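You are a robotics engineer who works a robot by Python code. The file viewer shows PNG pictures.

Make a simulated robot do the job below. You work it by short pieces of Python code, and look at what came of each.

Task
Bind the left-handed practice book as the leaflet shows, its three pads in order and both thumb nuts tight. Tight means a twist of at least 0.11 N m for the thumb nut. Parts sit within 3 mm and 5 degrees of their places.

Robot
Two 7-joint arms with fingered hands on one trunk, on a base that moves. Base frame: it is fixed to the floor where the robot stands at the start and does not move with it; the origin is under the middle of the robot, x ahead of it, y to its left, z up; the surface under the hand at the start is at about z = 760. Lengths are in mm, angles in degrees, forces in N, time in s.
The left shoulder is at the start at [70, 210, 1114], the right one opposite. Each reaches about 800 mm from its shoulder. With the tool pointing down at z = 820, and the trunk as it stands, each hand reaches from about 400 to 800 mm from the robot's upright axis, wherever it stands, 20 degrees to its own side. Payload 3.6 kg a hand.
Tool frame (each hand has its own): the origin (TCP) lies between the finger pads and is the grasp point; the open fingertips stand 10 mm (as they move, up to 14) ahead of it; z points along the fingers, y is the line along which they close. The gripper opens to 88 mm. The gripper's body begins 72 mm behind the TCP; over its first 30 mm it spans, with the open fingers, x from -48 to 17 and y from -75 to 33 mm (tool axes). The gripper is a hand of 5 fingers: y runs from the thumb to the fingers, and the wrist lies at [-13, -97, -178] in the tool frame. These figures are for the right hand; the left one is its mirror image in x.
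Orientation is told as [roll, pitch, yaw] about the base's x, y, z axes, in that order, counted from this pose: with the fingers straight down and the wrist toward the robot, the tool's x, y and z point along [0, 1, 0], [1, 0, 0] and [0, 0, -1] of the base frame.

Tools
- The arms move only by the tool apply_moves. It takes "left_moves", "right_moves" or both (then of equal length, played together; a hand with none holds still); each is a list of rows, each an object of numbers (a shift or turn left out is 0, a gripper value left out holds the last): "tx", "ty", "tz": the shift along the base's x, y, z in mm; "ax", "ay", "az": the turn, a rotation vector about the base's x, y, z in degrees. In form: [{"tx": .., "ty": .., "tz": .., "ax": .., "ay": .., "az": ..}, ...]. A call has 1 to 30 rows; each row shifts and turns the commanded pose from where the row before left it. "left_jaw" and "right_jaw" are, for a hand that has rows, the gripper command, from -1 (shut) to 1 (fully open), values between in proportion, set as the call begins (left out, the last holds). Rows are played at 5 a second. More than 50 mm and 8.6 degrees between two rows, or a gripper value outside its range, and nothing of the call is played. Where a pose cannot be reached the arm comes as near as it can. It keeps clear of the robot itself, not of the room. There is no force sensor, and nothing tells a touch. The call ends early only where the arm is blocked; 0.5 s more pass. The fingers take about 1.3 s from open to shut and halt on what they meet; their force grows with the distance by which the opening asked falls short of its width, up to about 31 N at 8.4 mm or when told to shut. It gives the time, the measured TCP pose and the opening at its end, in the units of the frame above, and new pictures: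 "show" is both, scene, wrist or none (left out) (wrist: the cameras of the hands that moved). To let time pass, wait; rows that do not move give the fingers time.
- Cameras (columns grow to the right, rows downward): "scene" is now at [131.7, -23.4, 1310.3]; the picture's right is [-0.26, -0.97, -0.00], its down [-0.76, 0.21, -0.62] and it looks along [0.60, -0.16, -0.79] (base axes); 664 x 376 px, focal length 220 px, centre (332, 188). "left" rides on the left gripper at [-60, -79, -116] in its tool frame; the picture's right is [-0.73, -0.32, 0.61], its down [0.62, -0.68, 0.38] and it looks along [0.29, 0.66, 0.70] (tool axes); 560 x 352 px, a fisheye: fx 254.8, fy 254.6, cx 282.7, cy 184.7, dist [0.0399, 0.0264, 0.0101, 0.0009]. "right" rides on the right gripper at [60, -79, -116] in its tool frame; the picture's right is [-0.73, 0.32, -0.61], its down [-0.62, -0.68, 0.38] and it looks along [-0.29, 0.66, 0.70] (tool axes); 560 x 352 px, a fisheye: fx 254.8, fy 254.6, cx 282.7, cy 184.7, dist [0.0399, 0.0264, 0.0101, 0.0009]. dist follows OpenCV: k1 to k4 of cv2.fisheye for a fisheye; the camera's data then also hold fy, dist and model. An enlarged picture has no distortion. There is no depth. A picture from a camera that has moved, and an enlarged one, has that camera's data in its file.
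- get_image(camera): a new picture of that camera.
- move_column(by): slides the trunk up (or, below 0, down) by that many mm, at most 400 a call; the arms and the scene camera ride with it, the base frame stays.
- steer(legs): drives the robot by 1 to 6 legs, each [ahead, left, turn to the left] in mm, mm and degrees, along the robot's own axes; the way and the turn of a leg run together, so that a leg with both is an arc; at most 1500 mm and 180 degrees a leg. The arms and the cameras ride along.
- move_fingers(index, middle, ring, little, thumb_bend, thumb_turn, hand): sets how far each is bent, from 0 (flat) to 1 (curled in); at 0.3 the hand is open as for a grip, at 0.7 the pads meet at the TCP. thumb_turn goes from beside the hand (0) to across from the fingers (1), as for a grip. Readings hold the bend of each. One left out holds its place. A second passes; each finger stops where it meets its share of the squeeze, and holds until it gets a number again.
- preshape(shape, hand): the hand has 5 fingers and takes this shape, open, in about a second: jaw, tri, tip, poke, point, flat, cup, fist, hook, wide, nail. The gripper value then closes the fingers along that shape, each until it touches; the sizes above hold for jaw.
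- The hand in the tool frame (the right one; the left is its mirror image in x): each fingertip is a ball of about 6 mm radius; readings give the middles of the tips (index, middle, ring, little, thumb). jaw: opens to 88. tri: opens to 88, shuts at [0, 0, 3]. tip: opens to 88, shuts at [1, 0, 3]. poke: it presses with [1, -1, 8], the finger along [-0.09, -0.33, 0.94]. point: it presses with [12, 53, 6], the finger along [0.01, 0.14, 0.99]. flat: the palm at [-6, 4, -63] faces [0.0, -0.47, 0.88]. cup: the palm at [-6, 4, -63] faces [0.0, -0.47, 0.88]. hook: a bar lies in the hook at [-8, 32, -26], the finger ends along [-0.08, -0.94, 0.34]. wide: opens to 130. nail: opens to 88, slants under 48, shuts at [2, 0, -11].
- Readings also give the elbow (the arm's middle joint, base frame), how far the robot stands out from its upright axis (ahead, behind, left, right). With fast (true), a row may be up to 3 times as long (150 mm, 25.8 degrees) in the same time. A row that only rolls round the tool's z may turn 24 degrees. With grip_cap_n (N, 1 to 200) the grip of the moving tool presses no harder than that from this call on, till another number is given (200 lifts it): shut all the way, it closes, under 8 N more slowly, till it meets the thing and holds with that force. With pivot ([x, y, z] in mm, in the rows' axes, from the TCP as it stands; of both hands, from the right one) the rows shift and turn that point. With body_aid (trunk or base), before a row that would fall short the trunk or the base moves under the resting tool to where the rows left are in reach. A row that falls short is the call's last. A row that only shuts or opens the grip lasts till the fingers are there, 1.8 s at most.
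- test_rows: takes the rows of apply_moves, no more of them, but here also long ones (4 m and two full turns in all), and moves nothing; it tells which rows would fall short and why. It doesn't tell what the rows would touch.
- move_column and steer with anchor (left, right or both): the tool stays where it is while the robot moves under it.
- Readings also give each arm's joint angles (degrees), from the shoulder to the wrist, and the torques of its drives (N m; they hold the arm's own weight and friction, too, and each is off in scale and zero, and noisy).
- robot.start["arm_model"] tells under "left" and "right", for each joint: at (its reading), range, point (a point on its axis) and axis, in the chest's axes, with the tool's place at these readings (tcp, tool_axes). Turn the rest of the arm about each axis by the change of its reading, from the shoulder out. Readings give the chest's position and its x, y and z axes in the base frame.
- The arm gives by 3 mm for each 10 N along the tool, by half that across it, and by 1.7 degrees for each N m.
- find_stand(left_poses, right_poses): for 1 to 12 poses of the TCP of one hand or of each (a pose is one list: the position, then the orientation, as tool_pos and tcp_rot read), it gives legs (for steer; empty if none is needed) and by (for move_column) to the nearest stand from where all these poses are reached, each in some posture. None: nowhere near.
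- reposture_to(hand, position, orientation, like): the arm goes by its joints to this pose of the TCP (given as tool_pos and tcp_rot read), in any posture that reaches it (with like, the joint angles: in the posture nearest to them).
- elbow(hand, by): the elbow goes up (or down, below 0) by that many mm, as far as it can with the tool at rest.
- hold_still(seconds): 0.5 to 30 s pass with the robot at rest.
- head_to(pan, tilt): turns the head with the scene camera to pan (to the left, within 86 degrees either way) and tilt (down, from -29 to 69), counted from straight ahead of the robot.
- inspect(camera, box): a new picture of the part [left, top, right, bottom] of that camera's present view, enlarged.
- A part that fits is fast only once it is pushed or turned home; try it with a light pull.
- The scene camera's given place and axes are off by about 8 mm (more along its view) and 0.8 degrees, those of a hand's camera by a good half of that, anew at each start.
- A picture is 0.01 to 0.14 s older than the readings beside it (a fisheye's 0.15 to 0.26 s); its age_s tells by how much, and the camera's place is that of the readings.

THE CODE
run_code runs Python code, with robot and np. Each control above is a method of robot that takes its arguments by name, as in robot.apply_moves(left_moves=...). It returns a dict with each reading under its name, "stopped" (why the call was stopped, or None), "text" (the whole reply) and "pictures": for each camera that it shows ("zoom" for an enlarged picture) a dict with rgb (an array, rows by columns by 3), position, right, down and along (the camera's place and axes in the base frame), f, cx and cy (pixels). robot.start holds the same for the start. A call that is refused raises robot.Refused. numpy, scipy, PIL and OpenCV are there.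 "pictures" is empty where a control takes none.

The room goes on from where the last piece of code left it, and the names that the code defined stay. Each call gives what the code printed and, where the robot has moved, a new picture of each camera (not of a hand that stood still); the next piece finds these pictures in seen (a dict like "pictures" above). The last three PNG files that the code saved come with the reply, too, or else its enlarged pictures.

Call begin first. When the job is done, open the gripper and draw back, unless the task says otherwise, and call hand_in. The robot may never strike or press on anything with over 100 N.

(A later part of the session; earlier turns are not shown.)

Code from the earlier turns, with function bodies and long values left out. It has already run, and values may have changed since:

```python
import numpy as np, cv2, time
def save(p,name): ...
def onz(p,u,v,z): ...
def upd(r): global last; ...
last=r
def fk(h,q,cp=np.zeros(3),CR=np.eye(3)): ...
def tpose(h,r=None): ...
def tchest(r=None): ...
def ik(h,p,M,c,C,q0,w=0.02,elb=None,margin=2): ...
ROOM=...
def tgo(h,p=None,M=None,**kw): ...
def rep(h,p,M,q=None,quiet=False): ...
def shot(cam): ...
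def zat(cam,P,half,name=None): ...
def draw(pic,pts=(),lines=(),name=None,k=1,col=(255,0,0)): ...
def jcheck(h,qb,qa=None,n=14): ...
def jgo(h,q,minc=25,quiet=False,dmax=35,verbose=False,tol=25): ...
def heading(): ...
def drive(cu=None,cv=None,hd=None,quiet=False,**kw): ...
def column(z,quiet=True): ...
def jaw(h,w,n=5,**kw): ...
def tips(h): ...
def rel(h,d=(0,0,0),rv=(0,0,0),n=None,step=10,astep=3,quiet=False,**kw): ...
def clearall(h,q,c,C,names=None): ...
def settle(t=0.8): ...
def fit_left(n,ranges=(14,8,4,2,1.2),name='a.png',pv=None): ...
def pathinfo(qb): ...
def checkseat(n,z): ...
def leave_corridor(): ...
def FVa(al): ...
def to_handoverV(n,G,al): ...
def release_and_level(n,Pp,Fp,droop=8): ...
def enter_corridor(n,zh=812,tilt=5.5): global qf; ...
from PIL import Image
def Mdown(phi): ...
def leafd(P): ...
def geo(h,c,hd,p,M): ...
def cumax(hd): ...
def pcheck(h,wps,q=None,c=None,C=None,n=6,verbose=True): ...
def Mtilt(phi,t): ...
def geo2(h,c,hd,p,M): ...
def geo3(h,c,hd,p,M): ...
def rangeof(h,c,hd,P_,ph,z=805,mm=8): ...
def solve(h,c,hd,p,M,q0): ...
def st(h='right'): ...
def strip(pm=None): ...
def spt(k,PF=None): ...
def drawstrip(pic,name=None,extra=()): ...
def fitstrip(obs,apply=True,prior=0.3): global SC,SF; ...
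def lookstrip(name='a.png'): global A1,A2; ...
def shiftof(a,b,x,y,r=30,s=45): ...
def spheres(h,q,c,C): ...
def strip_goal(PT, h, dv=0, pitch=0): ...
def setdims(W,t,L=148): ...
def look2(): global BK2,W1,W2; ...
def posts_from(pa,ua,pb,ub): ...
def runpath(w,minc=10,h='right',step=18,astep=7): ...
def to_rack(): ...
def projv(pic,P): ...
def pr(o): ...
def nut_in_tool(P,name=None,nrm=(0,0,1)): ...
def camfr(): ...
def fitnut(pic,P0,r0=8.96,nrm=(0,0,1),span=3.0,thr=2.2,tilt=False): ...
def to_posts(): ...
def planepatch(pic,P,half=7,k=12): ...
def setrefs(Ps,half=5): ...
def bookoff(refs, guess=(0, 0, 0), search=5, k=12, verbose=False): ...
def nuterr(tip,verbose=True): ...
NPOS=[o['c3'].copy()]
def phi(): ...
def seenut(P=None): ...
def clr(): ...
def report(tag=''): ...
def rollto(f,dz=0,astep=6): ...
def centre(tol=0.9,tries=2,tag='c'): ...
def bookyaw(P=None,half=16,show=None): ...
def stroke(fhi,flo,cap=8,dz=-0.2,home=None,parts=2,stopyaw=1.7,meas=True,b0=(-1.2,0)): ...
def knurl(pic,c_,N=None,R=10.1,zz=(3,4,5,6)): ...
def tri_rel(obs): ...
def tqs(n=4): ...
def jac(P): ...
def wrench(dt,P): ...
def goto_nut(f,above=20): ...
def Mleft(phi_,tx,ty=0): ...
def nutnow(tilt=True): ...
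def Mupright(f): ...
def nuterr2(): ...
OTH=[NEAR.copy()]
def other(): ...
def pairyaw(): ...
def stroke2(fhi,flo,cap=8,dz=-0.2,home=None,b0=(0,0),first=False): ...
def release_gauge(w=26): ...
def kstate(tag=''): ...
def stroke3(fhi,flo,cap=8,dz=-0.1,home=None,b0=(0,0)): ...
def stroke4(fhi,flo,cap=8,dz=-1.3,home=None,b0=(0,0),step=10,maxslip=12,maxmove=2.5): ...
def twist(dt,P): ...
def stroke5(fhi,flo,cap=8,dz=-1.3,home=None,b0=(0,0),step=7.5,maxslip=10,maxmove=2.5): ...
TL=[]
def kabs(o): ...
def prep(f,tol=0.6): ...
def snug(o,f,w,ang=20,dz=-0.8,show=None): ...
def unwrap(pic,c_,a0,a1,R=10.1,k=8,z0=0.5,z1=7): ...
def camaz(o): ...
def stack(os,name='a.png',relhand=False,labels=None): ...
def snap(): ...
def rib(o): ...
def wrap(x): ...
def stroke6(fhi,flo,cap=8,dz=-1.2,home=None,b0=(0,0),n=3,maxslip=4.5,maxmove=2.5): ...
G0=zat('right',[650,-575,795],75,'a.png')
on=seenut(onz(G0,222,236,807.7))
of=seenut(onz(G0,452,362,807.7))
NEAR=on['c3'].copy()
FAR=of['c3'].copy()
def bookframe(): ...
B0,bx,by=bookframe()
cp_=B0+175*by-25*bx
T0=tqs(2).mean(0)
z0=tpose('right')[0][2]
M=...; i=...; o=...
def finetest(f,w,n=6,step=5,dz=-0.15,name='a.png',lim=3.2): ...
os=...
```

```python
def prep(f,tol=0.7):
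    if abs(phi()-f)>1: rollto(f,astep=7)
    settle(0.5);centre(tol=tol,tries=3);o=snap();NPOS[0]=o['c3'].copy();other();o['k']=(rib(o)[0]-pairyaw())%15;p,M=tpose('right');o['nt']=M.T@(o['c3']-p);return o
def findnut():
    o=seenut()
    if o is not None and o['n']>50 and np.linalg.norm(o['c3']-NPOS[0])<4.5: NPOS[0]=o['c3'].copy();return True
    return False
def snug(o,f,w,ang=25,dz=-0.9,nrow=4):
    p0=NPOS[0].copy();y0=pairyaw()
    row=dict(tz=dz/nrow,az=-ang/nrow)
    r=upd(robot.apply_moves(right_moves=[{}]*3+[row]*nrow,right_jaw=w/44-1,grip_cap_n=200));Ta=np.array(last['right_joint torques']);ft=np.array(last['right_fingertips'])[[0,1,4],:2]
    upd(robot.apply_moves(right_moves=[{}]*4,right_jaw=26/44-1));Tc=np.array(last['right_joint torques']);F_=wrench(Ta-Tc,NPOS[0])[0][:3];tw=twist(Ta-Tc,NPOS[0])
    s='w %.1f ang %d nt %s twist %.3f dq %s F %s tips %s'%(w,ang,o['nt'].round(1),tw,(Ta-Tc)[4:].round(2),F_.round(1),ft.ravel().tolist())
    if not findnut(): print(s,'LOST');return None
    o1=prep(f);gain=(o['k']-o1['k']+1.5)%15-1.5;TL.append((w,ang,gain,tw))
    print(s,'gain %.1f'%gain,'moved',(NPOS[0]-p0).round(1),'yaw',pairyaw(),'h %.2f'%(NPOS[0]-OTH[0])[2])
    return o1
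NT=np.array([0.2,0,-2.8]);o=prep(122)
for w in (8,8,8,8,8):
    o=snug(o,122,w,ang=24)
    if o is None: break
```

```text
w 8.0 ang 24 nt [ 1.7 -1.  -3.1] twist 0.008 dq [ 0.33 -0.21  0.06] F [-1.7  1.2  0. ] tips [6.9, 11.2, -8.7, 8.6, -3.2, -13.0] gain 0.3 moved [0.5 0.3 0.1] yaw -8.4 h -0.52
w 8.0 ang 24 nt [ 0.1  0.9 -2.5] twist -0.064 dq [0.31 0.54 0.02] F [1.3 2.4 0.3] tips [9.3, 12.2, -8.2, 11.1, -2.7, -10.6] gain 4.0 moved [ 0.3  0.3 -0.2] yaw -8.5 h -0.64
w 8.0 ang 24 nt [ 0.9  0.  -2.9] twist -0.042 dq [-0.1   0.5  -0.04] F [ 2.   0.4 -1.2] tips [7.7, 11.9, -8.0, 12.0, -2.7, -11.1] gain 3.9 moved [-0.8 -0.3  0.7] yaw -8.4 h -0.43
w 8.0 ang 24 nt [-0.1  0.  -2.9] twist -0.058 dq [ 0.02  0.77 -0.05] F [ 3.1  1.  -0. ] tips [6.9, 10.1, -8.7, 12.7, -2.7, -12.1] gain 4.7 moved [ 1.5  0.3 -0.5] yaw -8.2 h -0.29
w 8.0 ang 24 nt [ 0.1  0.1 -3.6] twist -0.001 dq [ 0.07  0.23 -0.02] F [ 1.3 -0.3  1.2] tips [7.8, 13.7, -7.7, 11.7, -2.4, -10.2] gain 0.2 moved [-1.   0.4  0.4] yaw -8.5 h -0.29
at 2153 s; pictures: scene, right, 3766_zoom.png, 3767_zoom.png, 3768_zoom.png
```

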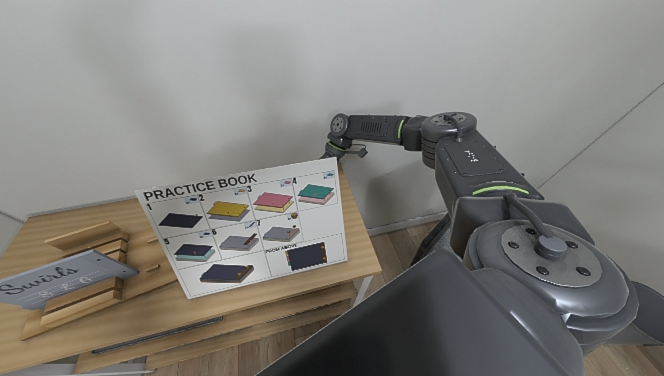

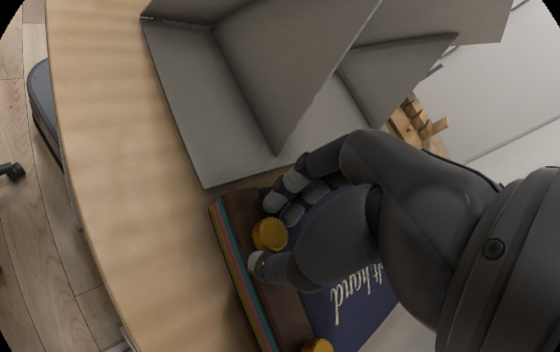

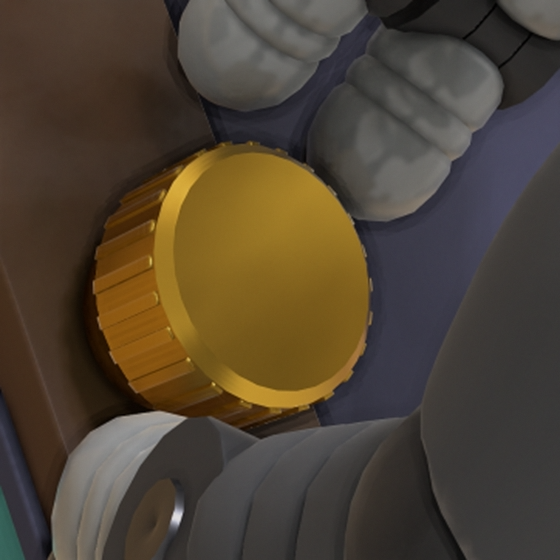

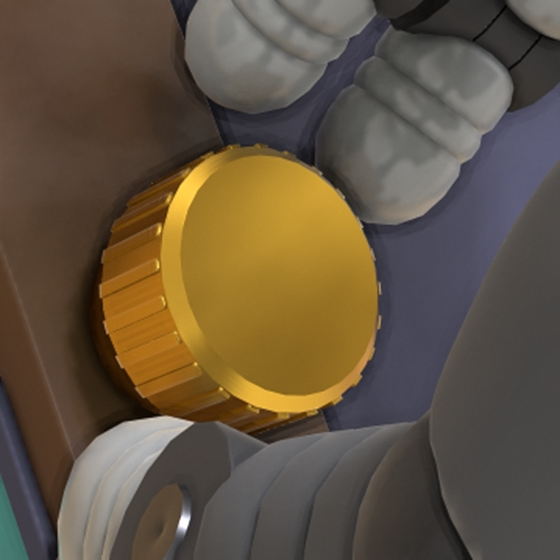

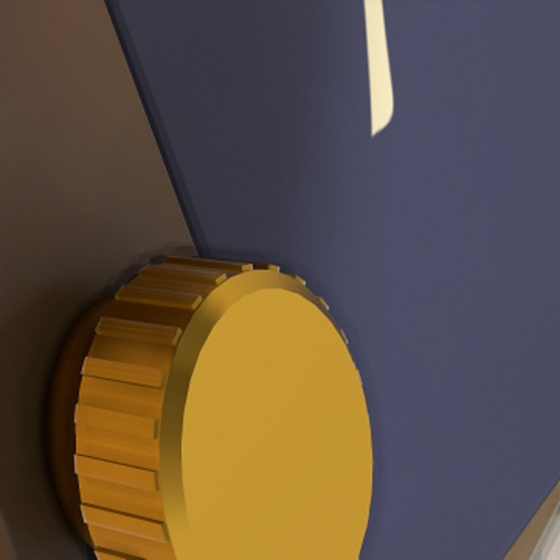

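```python
def switch(f):
    # go from the present nut to the other one
    jaw('right',34,n=3);rel('right',[0,0,28],n=4,quiet=True);NPOS[0],OTH[0]=OTH[0].copy(),NPOS[0].copy()
    p,M=tpose('right');runpath([(p,Mdown(85)),(NPOS[0]+[0,0,26],Mdown(85))],8,step=12,astep=6)
    goto_nut(f,above=18);jaw('right',26,n=3);centre(tol=0.7);other()
NT=np.array([0,0,-2.5]);switch(82)
upd(robot.apply_moves(right_moves=[{}]*4,right_jaw=12.5/44-1,grip_cap_n=200))
for i in range(3):
    d=np.array([-1.0,12,0]);rel('right',d,n=3,quiet=True);NPOS[0]=NPOS[0]+d;OTH[0]=OTH[0]+d
    ok=findnut();p,M=tpose('right');mv=M.T@(NPOS[0]-p);ok2=other();print(ok,ok2,NPOS[0].round(1),mv.round(1),pairyaw())
    if not ok or abs(mv[0])>3: break
jaw('right',26,n=4);G0=zat('right',NPOS[0]+[-30,30,-10],90,'a.png')
```

```text
right width 32.1 [[8.3, 22.9, 2.7], [-7.0, 23.2, 3.0], [-21.2, -6.1, -47.3], [-31.3, -7.4, -52.5], [-0.6, -23.4, 3.0]]
right T [ 699.46 -596.51  833.3 ] z [-0.    0.01 -1.  ] y [0.09 1.   0.01] w 32.1 q [75.2, 47.3, -96.1, 57.7, 129.2, -55.3, -76.4] elb [ 442. -795. 1112.] chest [  52. -477. 1173.] (14, 'wall', 'hand')
right T [ 696.7  -597.64  825.9 ] z [ 0.  0. -1.] y [0.14 0.99 0.  ] w 32.1 q [74.5, 48.6, -96.6, 60.5, 128.0, -51.3, -73.2] elb [ 440. -799. 1107.] chest [  52. -477. 1173.] (18, 'wall', 'hand')
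right width 26.9 [[7.3, 19.1, 3.2], [-7.2, 18.6, 3.5], [-20.5, -5.7, -45.9], [-31.4, -6.3, -51.9], [0.0, -20.6, 2.5]]
True True [ 696.9 -586.6  807.8] [ 0.7 -0.6 -2.4] -7.9
True True [ 696.  -574.3  807.2] [ 0.5 -1.8 -3.4] -7.5
True True [ 694.  -560.2  807.8] [ 0.  -1.4 -3.2] -6.9
right width 25.1 [[7.3, 18.9, 3.1], [-6.9, 19.4, 2.9], [-21.8, -6.3, -47.2], [-30.8, -6.8, -52.6], [-0.1, -20.6, 2.9]]
at 2177 s; pictures: scene, right, a.png
```

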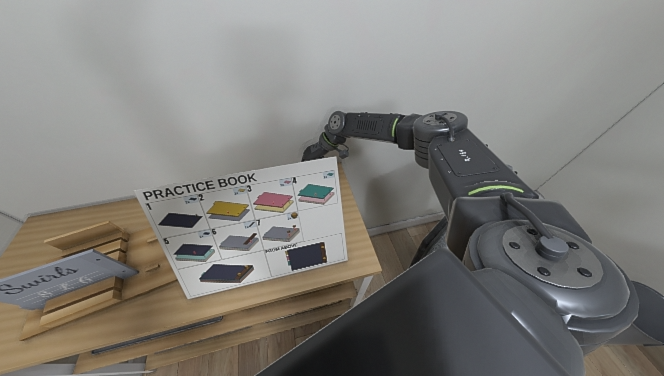

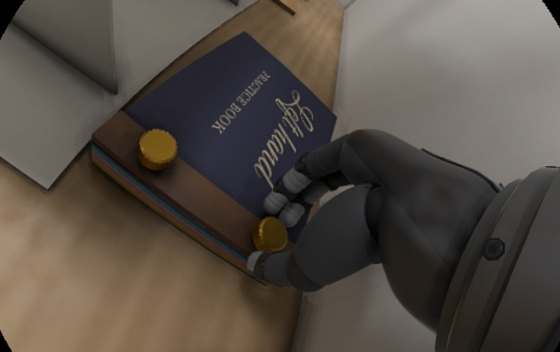

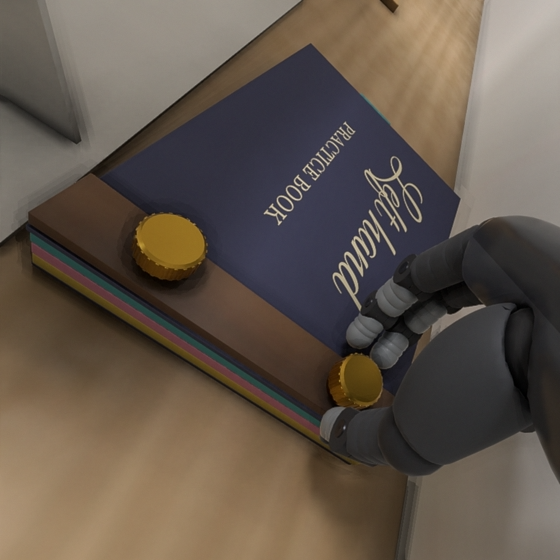

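```python
def axial(w,steps=6,dz=-2.2):
    global NT
    keep=NT.copy();NT=np.array([0,0,-1.7]);rel('right',[0,0,4],n=1,quiet=True);settle(0.5);centre(tol=0.7,tries=3);NT=keep
    T0=tqs(2).mean(0);upd(robot.apply_moves(right_moves=[{}]*3,right_jaw=w/44-1,grip_cap_n=200));out=[]
    for i in range(steps):
        rel('right',[0,0,dz],n=1,quiet=True)
        T=np.array(last['right_joint torques']);w_=wrench(T-T0,NPOS[0])[0];o=seenut();p,M=tpose('right');ft=np.array(last['right_fingertips'])[[0,1,4]]
        mv=M.T@(o['c3']-p) if o is not None else np.zeros(3)
        print(w,i,'F',w_[:3].round(1),'nut in tool',mv.round(1),'tips',ft[:,:2].ravel().tolist(),'twist %.3f'%twist(T-T0,NPOS[0]))
        if o is None or w_[2]<-32 or mv[2]<-4.8 or abs(mv[0])>3: break
    rel('right',[0,0,-dz*(i+1)*0.5],n=1,quiet=True);upd(robot.apply_moves(right_moves=[{}]*4,right_jaw=26/44-1));return findnut()
if axial(7.5): axial(5)
```

```text
7.5 0 F [ 1.1  0.5 -2. ] nut in tool [-0.1  0.2 -1.5] tips [6.5, 11.9, -8.0, 11.8, -0.8, -13.0] twist 0.031
7.5 1 F [ 1.2  0.6 -4.3] nut in tool [ 0.4 -0.3 -2.9] tips [6.5, 11.9, -7.5, 10.8, -0.1, -12.2] twist 0.034
7.5 2 F [-0.5  2.3 -7.9] nut in tool [ 0.5  0.2 -3.9] tips [8.5, 11.7, -7.5, 10.8, -0.1, -12.2] twist 0.043
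7.5 3 F [  0.9   3.6 -10.8] nut in tool [-0.   0.5 -5.5] tips [8.8, 11.2, -8.9, 10.3, -0.1, -12.2] twist 0.056
5 0 F [ 0.  -0.4  0.5] nut in tool [0. 0. 0.] tips [6.0, 6.9, -8.2, -1.3, 2.1, 4.4] twist 0.023
at 2200 s; pictures: scene, 3864_zoom.png, 3872_zoom.png, 3876_zoom.png
```

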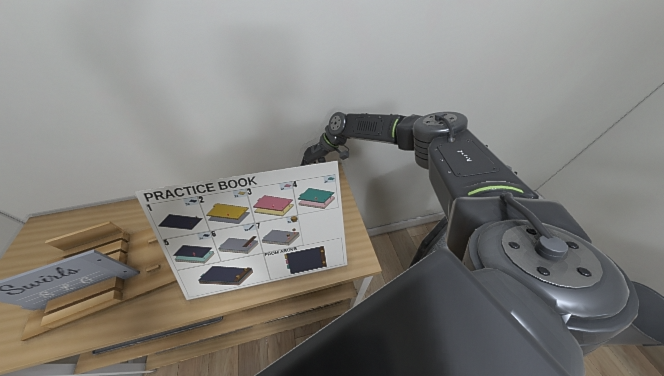

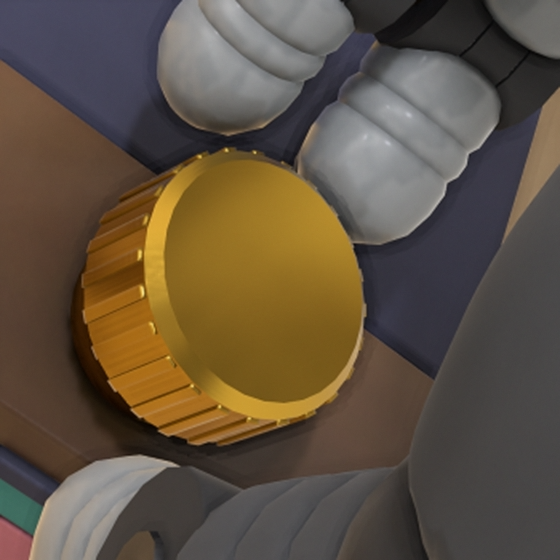

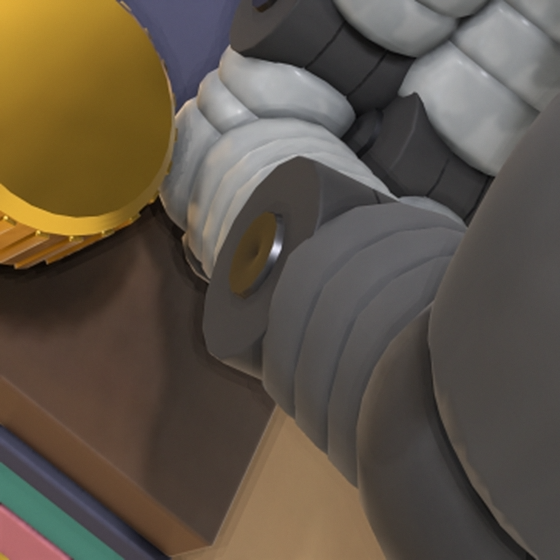

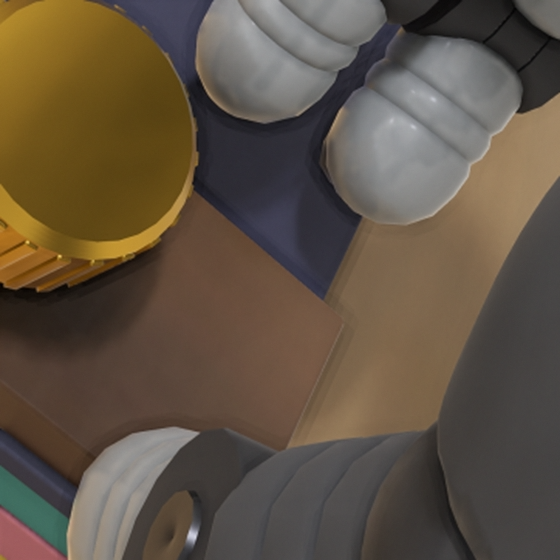

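```python
rel('right',[0,0,30],n=5,quiet=True);runpath([([650,-560,860],Mdown(85))],10,step=10,astep=4);settle(0.6)
pc=shot('right');G0=zat('right',[620,-555,785],90,'a.png');ps=shot('scene')
im=draw(ps,pts=[(383,-167,764),(381,-588,763),(531,-168,1026),(531,-589,1024)],name='b.png',k=2)
```

```text
right T [ 651.66 -561.27  860.3 ] z [ 0.01 -0.   -1.  ] y [0.1  0.99 0.  ] w 25.2 q [80.3, 54.0, -100.5, 79.8, 120.5, -46.3, -59.7] elb [ 431. -824. 1137.] chest [  52. -476. 1175.] (52, 'leaf', 'cam')
at 2203 s; pictures: scene, right, a.png, b.png
```

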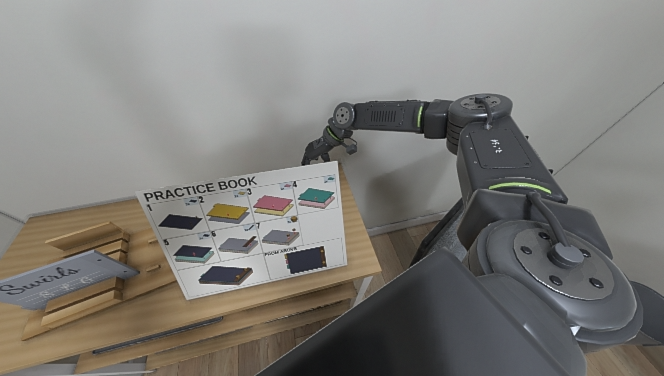

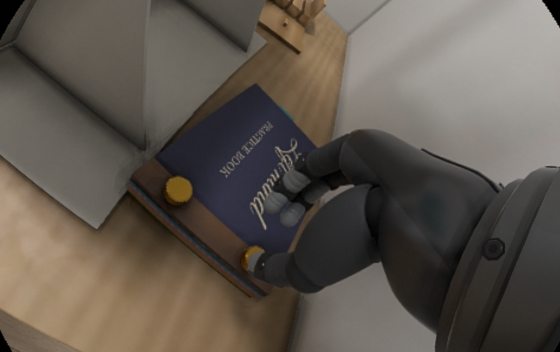

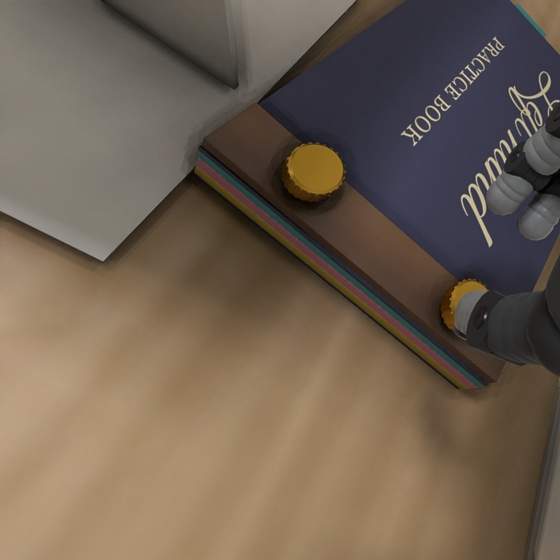

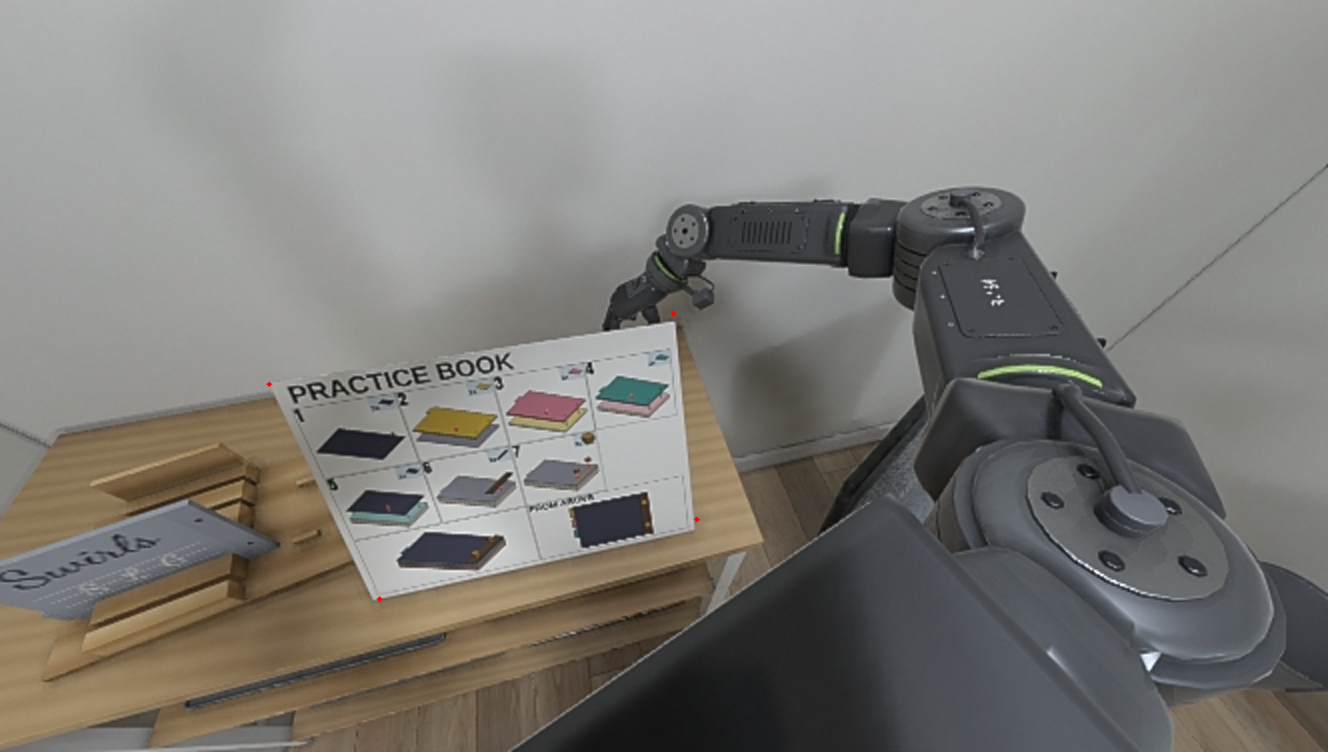

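```python
import inspect as _ins
names='upd save side draw onz tri projv shot zat tpose tchest heading tb st tips fk ik clearall clr jcheck jgo rep tgo rel jaw settle drive drivecheck column colcheck pcheck runpath Mdown Mtilt Mleft geo3 solve rangeof cumax to_rack to_posts phi rollto camfr fitnut seenut findnut other pairyaw bookframe centre goto_nut switch snap rib stack finetest prep snug axial tqs wrench twist bookyaw'.split()
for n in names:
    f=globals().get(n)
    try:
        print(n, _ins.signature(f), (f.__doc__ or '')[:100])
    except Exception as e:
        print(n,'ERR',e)
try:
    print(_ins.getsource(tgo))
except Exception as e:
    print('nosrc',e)
print(ROOM)
st()
s=shot('scene'); r=shot('right')
save(s,'s.png'); save(r,'r.png')
```

```text
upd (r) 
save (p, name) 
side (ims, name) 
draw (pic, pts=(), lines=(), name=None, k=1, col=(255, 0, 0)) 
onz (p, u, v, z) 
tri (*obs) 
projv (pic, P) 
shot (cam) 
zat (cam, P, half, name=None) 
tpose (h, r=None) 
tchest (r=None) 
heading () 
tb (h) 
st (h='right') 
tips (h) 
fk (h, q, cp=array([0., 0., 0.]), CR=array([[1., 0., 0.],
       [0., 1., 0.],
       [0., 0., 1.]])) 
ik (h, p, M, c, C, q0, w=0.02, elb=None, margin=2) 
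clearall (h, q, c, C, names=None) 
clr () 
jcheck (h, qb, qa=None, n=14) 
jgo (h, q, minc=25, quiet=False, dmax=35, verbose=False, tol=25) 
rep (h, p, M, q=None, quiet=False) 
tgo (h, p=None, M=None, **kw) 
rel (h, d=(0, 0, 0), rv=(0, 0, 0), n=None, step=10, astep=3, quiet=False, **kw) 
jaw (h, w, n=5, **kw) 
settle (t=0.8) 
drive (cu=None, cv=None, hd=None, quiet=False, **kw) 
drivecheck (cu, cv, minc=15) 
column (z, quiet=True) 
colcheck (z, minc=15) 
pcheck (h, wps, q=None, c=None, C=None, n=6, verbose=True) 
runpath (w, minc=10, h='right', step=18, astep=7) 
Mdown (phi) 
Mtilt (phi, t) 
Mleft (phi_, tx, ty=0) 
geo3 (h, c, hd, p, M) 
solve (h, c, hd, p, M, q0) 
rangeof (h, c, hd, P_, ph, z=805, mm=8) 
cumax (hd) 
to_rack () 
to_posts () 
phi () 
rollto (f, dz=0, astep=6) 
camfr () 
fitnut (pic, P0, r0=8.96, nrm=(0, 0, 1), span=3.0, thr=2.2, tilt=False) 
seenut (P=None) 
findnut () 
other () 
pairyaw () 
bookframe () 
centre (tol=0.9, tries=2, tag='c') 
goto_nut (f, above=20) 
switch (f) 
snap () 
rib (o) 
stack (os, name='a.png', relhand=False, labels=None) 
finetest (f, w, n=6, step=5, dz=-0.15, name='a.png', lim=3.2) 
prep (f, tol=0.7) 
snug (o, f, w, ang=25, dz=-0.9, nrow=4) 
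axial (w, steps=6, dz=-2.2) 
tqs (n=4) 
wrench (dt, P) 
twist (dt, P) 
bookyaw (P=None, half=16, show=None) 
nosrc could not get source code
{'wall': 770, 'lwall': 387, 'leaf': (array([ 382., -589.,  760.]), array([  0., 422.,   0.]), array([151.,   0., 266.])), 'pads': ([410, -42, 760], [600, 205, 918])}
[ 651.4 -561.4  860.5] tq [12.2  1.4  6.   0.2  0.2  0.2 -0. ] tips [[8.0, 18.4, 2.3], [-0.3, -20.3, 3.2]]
at 2203 s; pictures: s.png, r.png
```

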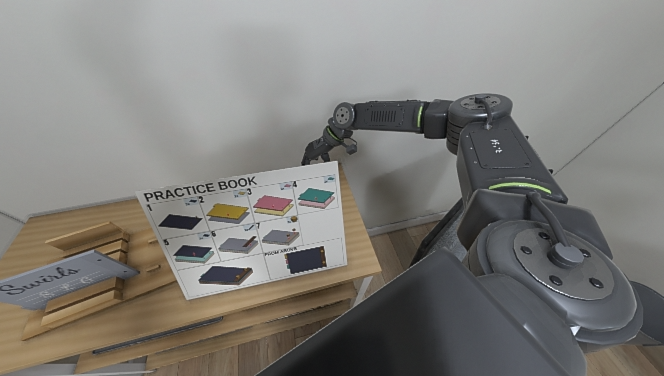

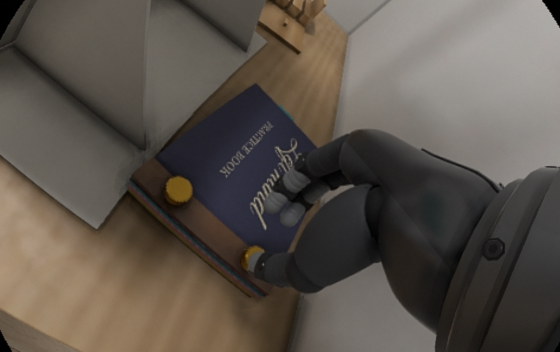

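```python
import dis
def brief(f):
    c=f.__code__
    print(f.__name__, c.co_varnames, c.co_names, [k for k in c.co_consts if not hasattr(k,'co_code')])
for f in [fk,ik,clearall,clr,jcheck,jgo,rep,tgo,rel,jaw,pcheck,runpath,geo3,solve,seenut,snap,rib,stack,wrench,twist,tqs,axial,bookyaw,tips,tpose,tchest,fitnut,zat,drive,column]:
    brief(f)
print(last.keys())
print({k:last[k] for k in last if k not in('pictures','text')})
print(robot.start['arm_model']['right'])
```

```text
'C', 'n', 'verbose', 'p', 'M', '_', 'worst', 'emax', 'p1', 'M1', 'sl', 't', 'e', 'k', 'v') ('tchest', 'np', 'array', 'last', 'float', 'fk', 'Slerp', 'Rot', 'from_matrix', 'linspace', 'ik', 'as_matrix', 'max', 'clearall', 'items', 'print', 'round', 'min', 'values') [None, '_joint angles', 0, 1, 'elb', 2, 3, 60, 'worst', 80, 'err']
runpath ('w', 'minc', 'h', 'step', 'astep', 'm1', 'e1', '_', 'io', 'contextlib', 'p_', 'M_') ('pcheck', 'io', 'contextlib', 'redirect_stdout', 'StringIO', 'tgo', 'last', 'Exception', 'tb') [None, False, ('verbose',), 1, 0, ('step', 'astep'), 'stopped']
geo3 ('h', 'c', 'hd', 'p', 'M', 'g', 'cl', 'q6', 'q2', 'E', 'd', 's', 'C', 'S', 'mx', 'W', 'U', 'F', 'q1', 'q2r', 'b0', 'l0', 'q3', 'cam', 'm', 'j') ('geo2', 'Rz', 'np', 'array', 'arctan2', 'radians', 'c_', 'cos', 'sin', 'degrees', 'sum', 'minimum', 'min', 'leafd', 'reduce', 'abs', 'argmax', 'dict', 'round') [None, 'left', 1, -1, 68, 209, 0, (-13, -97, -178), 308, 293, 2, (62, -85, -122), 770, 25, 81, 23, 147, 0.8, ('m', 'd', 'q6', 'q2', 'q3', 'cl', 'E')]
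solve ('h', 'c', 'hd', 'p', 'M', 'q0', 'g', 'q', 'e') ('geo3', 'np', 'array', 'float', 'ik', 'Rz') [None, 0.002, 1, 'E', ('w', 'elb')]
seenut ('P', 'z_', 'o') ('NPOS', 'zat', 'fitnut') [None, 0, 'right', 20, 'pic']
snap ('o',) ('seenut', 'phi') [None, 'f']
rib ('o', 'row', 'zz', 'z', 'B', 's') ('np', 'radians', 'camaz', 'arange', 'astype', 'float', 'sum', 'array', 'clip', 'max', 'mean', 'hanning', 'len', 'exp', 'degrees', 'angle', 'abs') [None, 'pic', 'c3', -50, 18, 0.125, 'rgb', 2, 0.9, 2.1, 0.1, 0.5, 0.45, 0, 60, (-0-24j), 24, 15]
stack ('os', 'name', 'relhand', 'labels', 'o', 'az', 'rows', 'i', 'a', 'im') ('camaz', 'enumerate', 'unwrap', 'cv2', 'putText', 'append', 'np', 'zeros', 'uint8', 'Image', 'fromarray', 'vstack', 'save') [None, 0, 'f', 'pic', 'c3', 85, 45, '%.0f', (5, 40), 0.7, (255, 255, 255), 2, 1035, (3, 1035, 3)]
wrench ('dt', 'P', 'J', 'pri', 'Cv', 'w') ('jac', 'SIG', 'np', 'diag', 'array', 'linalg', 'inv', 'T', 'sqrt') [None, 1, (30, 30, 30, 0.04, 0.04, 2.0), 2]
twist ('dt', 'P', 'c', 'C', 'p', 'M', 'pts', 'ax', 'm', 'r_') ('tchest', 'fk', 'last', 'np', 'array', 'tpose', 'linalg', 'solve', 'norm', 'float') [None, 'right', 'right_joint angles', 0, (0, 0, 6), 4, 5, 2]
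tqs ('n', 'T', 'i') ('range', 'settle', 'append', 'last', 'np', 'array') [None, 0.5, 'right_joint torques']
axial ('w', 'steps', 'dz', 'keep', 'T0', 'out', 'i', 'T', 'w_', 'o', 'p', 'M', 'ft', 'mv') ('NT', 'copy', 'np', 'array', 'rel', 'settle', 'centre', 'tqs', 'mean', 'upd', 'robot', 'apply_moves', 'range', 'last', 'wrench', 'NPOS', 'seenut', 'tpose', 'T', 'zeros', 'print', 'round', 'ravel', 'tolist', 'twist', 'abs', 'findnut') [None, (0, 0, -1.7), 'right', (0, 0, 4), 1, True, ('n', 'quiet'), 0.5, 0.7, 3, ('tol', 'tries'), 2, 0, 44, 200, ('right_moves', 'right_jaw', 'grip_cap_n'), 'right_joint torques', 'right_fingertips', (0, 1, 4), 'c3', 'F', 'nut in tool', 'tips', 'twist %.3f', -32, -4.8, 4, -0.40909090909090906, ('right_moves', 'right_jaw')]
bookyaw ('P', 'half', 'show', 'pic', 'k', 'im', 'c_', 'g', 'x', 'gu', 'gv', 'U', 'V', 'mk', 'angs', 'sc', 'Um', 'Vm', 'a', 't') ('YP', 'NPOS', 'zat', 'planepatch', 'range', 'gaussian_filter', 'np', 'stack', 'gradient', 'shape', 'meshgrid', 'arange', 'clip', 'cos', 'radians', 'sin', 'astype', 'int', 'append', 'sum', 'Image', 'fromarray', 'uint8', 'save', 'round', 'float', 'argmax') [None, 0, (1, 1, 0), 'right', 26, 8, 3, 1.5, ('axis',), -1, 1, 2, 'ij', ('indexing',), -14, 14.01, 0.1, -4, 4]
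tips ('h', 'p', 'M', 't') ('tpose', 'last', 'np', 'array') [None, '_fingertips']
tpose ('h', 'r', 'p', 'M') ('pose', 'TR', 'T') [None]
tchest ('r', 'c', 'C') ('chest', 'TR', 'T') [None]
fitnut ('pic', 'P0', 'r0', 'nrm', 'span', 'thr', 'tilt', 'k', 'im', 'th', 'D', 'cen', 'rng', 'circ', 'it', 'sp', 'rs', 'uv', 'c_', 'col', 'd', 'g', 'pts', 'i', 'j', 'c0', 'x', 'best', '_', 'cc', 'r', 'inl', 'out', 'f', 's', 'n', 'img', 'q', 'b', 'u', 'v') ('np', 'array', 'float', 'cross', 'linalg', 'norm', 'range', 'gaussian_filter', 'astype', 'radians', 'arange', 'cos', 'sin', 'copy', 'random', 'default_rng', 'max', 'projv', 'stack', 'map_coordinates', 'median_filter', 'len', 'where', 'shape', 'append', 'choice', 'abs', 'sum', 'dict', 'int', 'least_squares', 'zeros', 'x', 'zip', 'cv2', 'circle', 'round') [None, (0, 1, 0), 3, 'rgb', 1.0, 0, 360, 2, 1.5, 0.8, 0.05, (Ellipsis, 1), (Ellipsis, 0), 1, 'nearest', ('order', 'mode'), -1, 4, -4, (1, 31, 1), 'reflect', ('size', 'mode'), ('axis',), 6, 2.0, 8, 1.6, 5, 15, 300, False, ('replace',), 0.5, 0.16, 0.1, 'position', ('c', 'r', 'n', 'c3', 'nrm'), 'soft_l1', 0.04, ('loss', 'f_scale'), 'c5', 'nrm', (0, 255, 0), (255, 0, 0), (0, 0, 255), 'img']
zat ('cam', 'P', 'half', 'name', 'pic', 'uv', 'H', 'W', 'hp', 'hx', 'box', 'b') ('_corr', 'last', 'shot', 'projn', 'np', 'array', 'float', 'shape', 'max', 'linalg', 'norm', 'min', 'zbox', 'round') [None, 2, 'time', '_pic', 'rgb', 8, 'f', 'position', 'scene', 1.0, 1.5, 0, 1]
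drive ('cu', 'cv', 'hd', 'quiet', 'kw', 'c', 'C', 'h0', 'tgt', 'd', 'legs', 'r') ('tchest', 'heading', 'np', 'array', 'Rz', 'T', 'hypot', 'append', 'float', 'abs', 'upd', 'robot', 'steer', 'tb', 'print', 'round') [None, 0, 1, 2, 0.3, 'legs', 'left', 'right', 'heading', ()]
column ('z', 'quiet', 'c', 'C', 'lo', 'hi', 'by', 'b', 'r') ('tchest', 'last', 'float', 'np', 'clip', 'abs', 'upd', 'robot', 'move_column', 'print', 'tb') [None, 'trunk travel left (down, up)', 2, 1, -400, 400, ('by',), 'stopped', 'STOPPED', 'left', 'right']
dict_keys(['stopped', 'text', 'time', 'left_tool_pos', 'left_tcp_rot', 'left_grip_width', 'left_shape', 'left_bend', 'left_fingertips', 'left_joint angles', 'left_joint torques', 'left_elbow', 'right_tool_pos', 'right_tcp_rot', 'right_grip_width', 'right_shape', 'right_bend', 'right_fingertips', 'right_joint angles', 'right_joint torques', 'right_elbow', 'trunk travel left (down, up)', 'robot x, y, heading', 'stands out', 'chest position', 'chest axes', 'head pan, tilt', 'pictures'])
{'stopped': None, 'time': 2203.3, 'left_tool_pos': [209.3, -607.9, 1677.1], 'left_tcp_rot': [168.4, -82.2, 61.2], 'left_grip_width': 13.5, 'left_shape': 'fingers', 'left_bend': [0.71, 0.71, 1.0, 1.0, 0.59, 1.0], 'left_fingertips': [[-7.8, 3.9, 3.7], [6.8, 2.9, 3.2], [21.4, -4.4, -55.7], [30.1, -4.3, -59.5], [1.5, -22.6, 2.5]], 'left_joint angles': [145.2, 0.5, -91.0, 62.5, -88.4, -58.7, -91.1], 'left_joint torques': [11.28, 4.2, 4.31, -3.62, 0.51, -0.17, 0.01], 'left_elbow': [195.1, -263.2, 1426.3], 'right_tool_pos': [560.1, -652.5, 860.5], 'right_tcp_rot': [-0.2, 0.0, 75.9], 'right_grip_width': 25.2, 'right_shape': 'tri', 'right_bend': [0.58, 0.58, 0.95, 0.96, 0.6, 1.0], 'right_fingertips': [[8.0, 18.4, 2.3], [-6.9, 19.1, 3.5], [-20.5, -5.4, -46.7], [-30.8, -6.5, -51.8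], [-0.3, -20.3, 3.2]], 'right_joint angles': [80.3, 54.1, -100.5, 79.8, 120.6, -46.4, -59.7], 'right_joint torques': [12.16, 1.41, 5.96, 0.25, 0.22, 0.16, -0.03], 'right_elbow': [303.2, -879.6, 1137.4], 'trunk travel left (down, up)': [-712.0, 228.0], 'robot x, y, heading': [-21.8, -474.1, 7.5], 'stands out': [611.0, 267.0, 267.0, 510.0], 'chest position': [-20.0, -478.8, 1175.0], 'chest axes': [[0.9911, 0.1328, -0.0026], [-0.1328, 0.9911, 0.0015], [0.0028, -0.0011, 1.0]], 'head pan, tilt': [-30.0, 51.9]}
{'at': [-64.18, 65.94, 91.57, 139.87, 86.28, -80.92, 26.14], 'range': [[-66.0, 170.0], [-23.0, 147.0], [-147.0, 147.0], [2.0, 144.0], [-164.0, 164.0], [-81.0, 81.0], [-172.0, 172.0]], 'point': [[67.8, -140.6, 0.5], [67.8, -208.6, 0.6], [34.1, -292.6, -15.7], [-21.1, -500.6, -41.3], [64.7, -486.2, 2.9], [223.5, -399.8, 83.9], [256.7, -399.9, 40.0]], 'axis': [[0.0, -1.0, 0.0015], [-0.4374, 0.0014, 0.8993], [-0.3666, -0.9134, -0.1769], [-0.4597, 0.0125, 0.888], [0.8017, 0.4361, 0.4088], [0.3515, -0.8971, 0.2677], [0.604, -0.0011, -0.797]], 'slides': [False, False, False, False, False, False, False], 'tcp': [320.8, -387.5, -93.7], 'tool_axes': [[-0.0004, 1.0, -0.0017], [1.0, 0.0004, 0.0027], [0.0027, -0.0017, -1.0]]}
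at 2203 s; pictures: none, as the robot has not moved
```

```python
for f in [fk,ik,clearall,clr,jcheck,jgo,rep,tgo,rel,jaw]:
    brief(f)
c,C=tchest(); q=np.array(last['right_joint angles'])
o=fk('right',q,c,C); print(o)
print(clearall('right',q,c,C))
p,M=tpose('right')
print(ik('right',p,M,c,C,q))
print(geo3('right',c,heading(),p,M))
print(solve('right',c,heading(),p,M,q))
print(c,heading())
```

```text
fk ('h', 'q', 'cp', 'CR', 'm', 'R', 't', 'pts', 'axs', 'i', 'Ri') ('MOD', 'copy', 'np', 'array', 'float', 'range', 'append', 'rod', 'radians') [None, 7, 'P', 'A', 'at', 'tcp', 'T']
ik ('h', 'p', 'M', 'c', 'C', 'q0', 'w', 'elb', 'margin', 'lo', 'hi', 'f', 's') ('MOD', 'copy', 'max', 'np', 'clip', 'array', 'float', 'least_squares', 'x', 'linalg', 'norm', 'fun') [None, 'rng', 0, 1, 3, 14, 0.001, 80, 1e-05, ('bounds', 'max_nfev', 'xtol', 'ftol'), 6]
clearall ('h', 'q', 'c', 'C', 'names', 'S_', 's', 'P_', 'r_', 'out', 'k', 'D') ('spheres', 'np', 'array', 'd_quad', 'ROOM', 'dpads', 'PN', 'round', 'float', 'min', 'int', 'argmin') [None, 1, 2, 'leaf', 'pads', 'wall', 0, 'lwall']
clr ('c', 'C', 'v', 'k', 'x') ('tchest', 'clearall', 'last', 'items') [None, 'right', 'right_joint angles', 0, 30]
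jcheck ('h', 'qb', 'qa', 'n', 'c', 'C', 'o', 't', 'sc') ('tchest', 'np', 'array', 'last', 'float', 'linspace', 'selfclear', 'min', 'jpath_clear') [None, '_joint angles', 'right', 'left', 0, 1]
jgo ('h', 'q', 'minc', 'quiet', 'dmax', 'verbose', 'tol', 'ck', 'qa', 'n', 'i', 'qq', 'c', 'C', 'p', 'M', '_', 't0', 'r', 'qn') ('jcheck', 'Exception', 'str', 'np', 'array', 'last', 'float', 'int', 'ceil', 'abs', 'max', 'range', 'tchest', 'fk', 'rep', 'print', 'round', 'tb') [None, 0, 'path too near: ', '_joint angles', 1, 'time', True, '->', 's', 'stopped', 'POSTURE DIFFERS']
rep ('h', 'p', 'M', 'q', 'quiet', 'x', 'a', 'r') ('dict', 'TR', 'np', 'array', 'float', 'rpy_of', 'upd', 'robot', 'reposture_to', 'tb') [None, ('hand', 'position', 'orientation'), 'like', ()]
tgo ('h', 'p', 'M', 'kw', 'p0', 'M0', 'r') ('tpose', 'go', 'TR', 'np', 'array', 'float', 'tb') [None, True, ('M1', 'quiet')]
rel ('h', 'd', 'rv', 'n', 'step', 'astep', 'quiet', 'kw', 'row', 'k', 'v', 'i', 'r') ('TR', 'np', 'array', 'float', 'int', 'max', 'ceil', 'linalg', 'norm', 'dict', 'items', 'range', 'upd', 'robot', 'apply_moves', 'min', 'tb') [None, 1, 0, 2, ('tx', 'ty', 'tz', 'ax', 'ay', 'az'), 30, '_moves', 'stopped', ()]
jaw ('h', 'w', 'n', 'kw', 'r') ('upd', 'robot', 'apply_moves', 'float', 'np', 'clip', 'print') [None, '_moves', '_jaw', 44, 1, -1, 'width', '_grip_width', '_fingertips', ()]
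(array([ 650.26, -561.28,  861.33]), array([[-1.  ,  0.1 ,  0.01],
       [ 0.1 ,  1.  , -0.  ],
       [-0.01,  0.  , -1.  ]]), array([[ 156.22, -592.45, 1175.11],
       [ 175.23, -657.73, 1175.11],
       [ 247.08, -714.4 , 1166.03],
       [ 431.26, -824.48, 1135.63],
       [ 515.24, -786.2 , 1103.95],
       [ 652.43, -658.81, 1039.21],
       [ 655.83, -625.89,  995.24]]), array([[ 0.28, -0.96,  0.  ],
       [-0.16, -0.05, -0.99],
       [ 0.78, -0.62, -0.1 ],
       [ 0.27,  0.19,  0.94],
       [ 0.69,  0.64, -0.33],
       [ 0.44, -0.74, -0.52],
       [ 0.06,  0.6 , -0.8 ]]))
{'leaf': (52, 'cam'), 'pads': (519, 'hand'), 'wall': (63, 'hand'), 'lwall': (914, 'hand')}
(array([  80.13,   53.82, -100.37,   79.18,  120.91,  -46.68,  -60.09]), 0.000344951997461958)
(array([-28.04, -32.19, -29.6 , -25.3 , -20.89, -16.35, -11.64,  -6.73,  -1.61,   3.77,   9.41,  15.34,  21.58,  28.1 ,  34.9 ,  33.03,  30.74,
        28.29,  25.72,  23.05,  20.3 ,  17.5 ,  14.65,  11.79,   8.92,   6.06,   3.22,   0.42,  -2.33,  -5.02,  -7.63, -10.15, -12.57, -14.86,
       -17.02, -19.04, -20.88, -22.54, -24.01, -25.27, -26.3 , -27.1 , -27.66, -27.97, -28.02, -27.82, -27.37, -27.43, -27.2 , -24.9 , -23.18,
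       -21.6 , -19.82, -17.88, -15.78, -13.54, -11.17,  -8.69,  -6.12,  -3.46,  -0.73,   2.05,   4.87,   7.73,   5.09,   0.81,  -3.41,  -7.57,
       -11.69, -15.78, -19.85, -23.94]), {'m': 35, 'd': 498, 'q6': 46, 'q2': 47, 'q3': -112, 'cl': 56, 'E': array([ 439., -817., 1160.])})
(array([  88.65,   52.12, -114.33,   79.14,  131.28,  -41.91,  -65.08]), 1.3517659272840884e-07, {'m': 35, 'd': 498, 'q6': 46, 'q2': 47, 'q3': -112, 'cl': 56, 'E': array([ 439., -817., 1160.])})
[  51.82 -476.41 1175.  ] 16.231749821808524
at 2203 s; pictures: none, as the robot has not moved
```

```python
G0=shot('right')
print(onz(G0,178,189,807.7), onz(G0,253,258,807.7))
a=seenut(onz(G0,178,189,807.7)); print({k:a[k] for k in ('c','r','n','c3')})
z=zat('right',(635,-550,800),70); save(z,'z.png')
r=robot.head_to(pan=-55,tilt=48); upd(r); H1=shot('scene'); save(H1,'s.png')
```

```text
[ 594.26 -543.45  807.7 ] [ 670.08 -559.93  807.7 ]
{'c': array([ 595.3 , -542.03,  807.7 ]), 'r': np.float64(8.987256394121532), 'n': 113, 'c3': array([ 595.27, -542.3 ,  808.21])}
at 2205 s; pictures: scene, z.png, s.png
```

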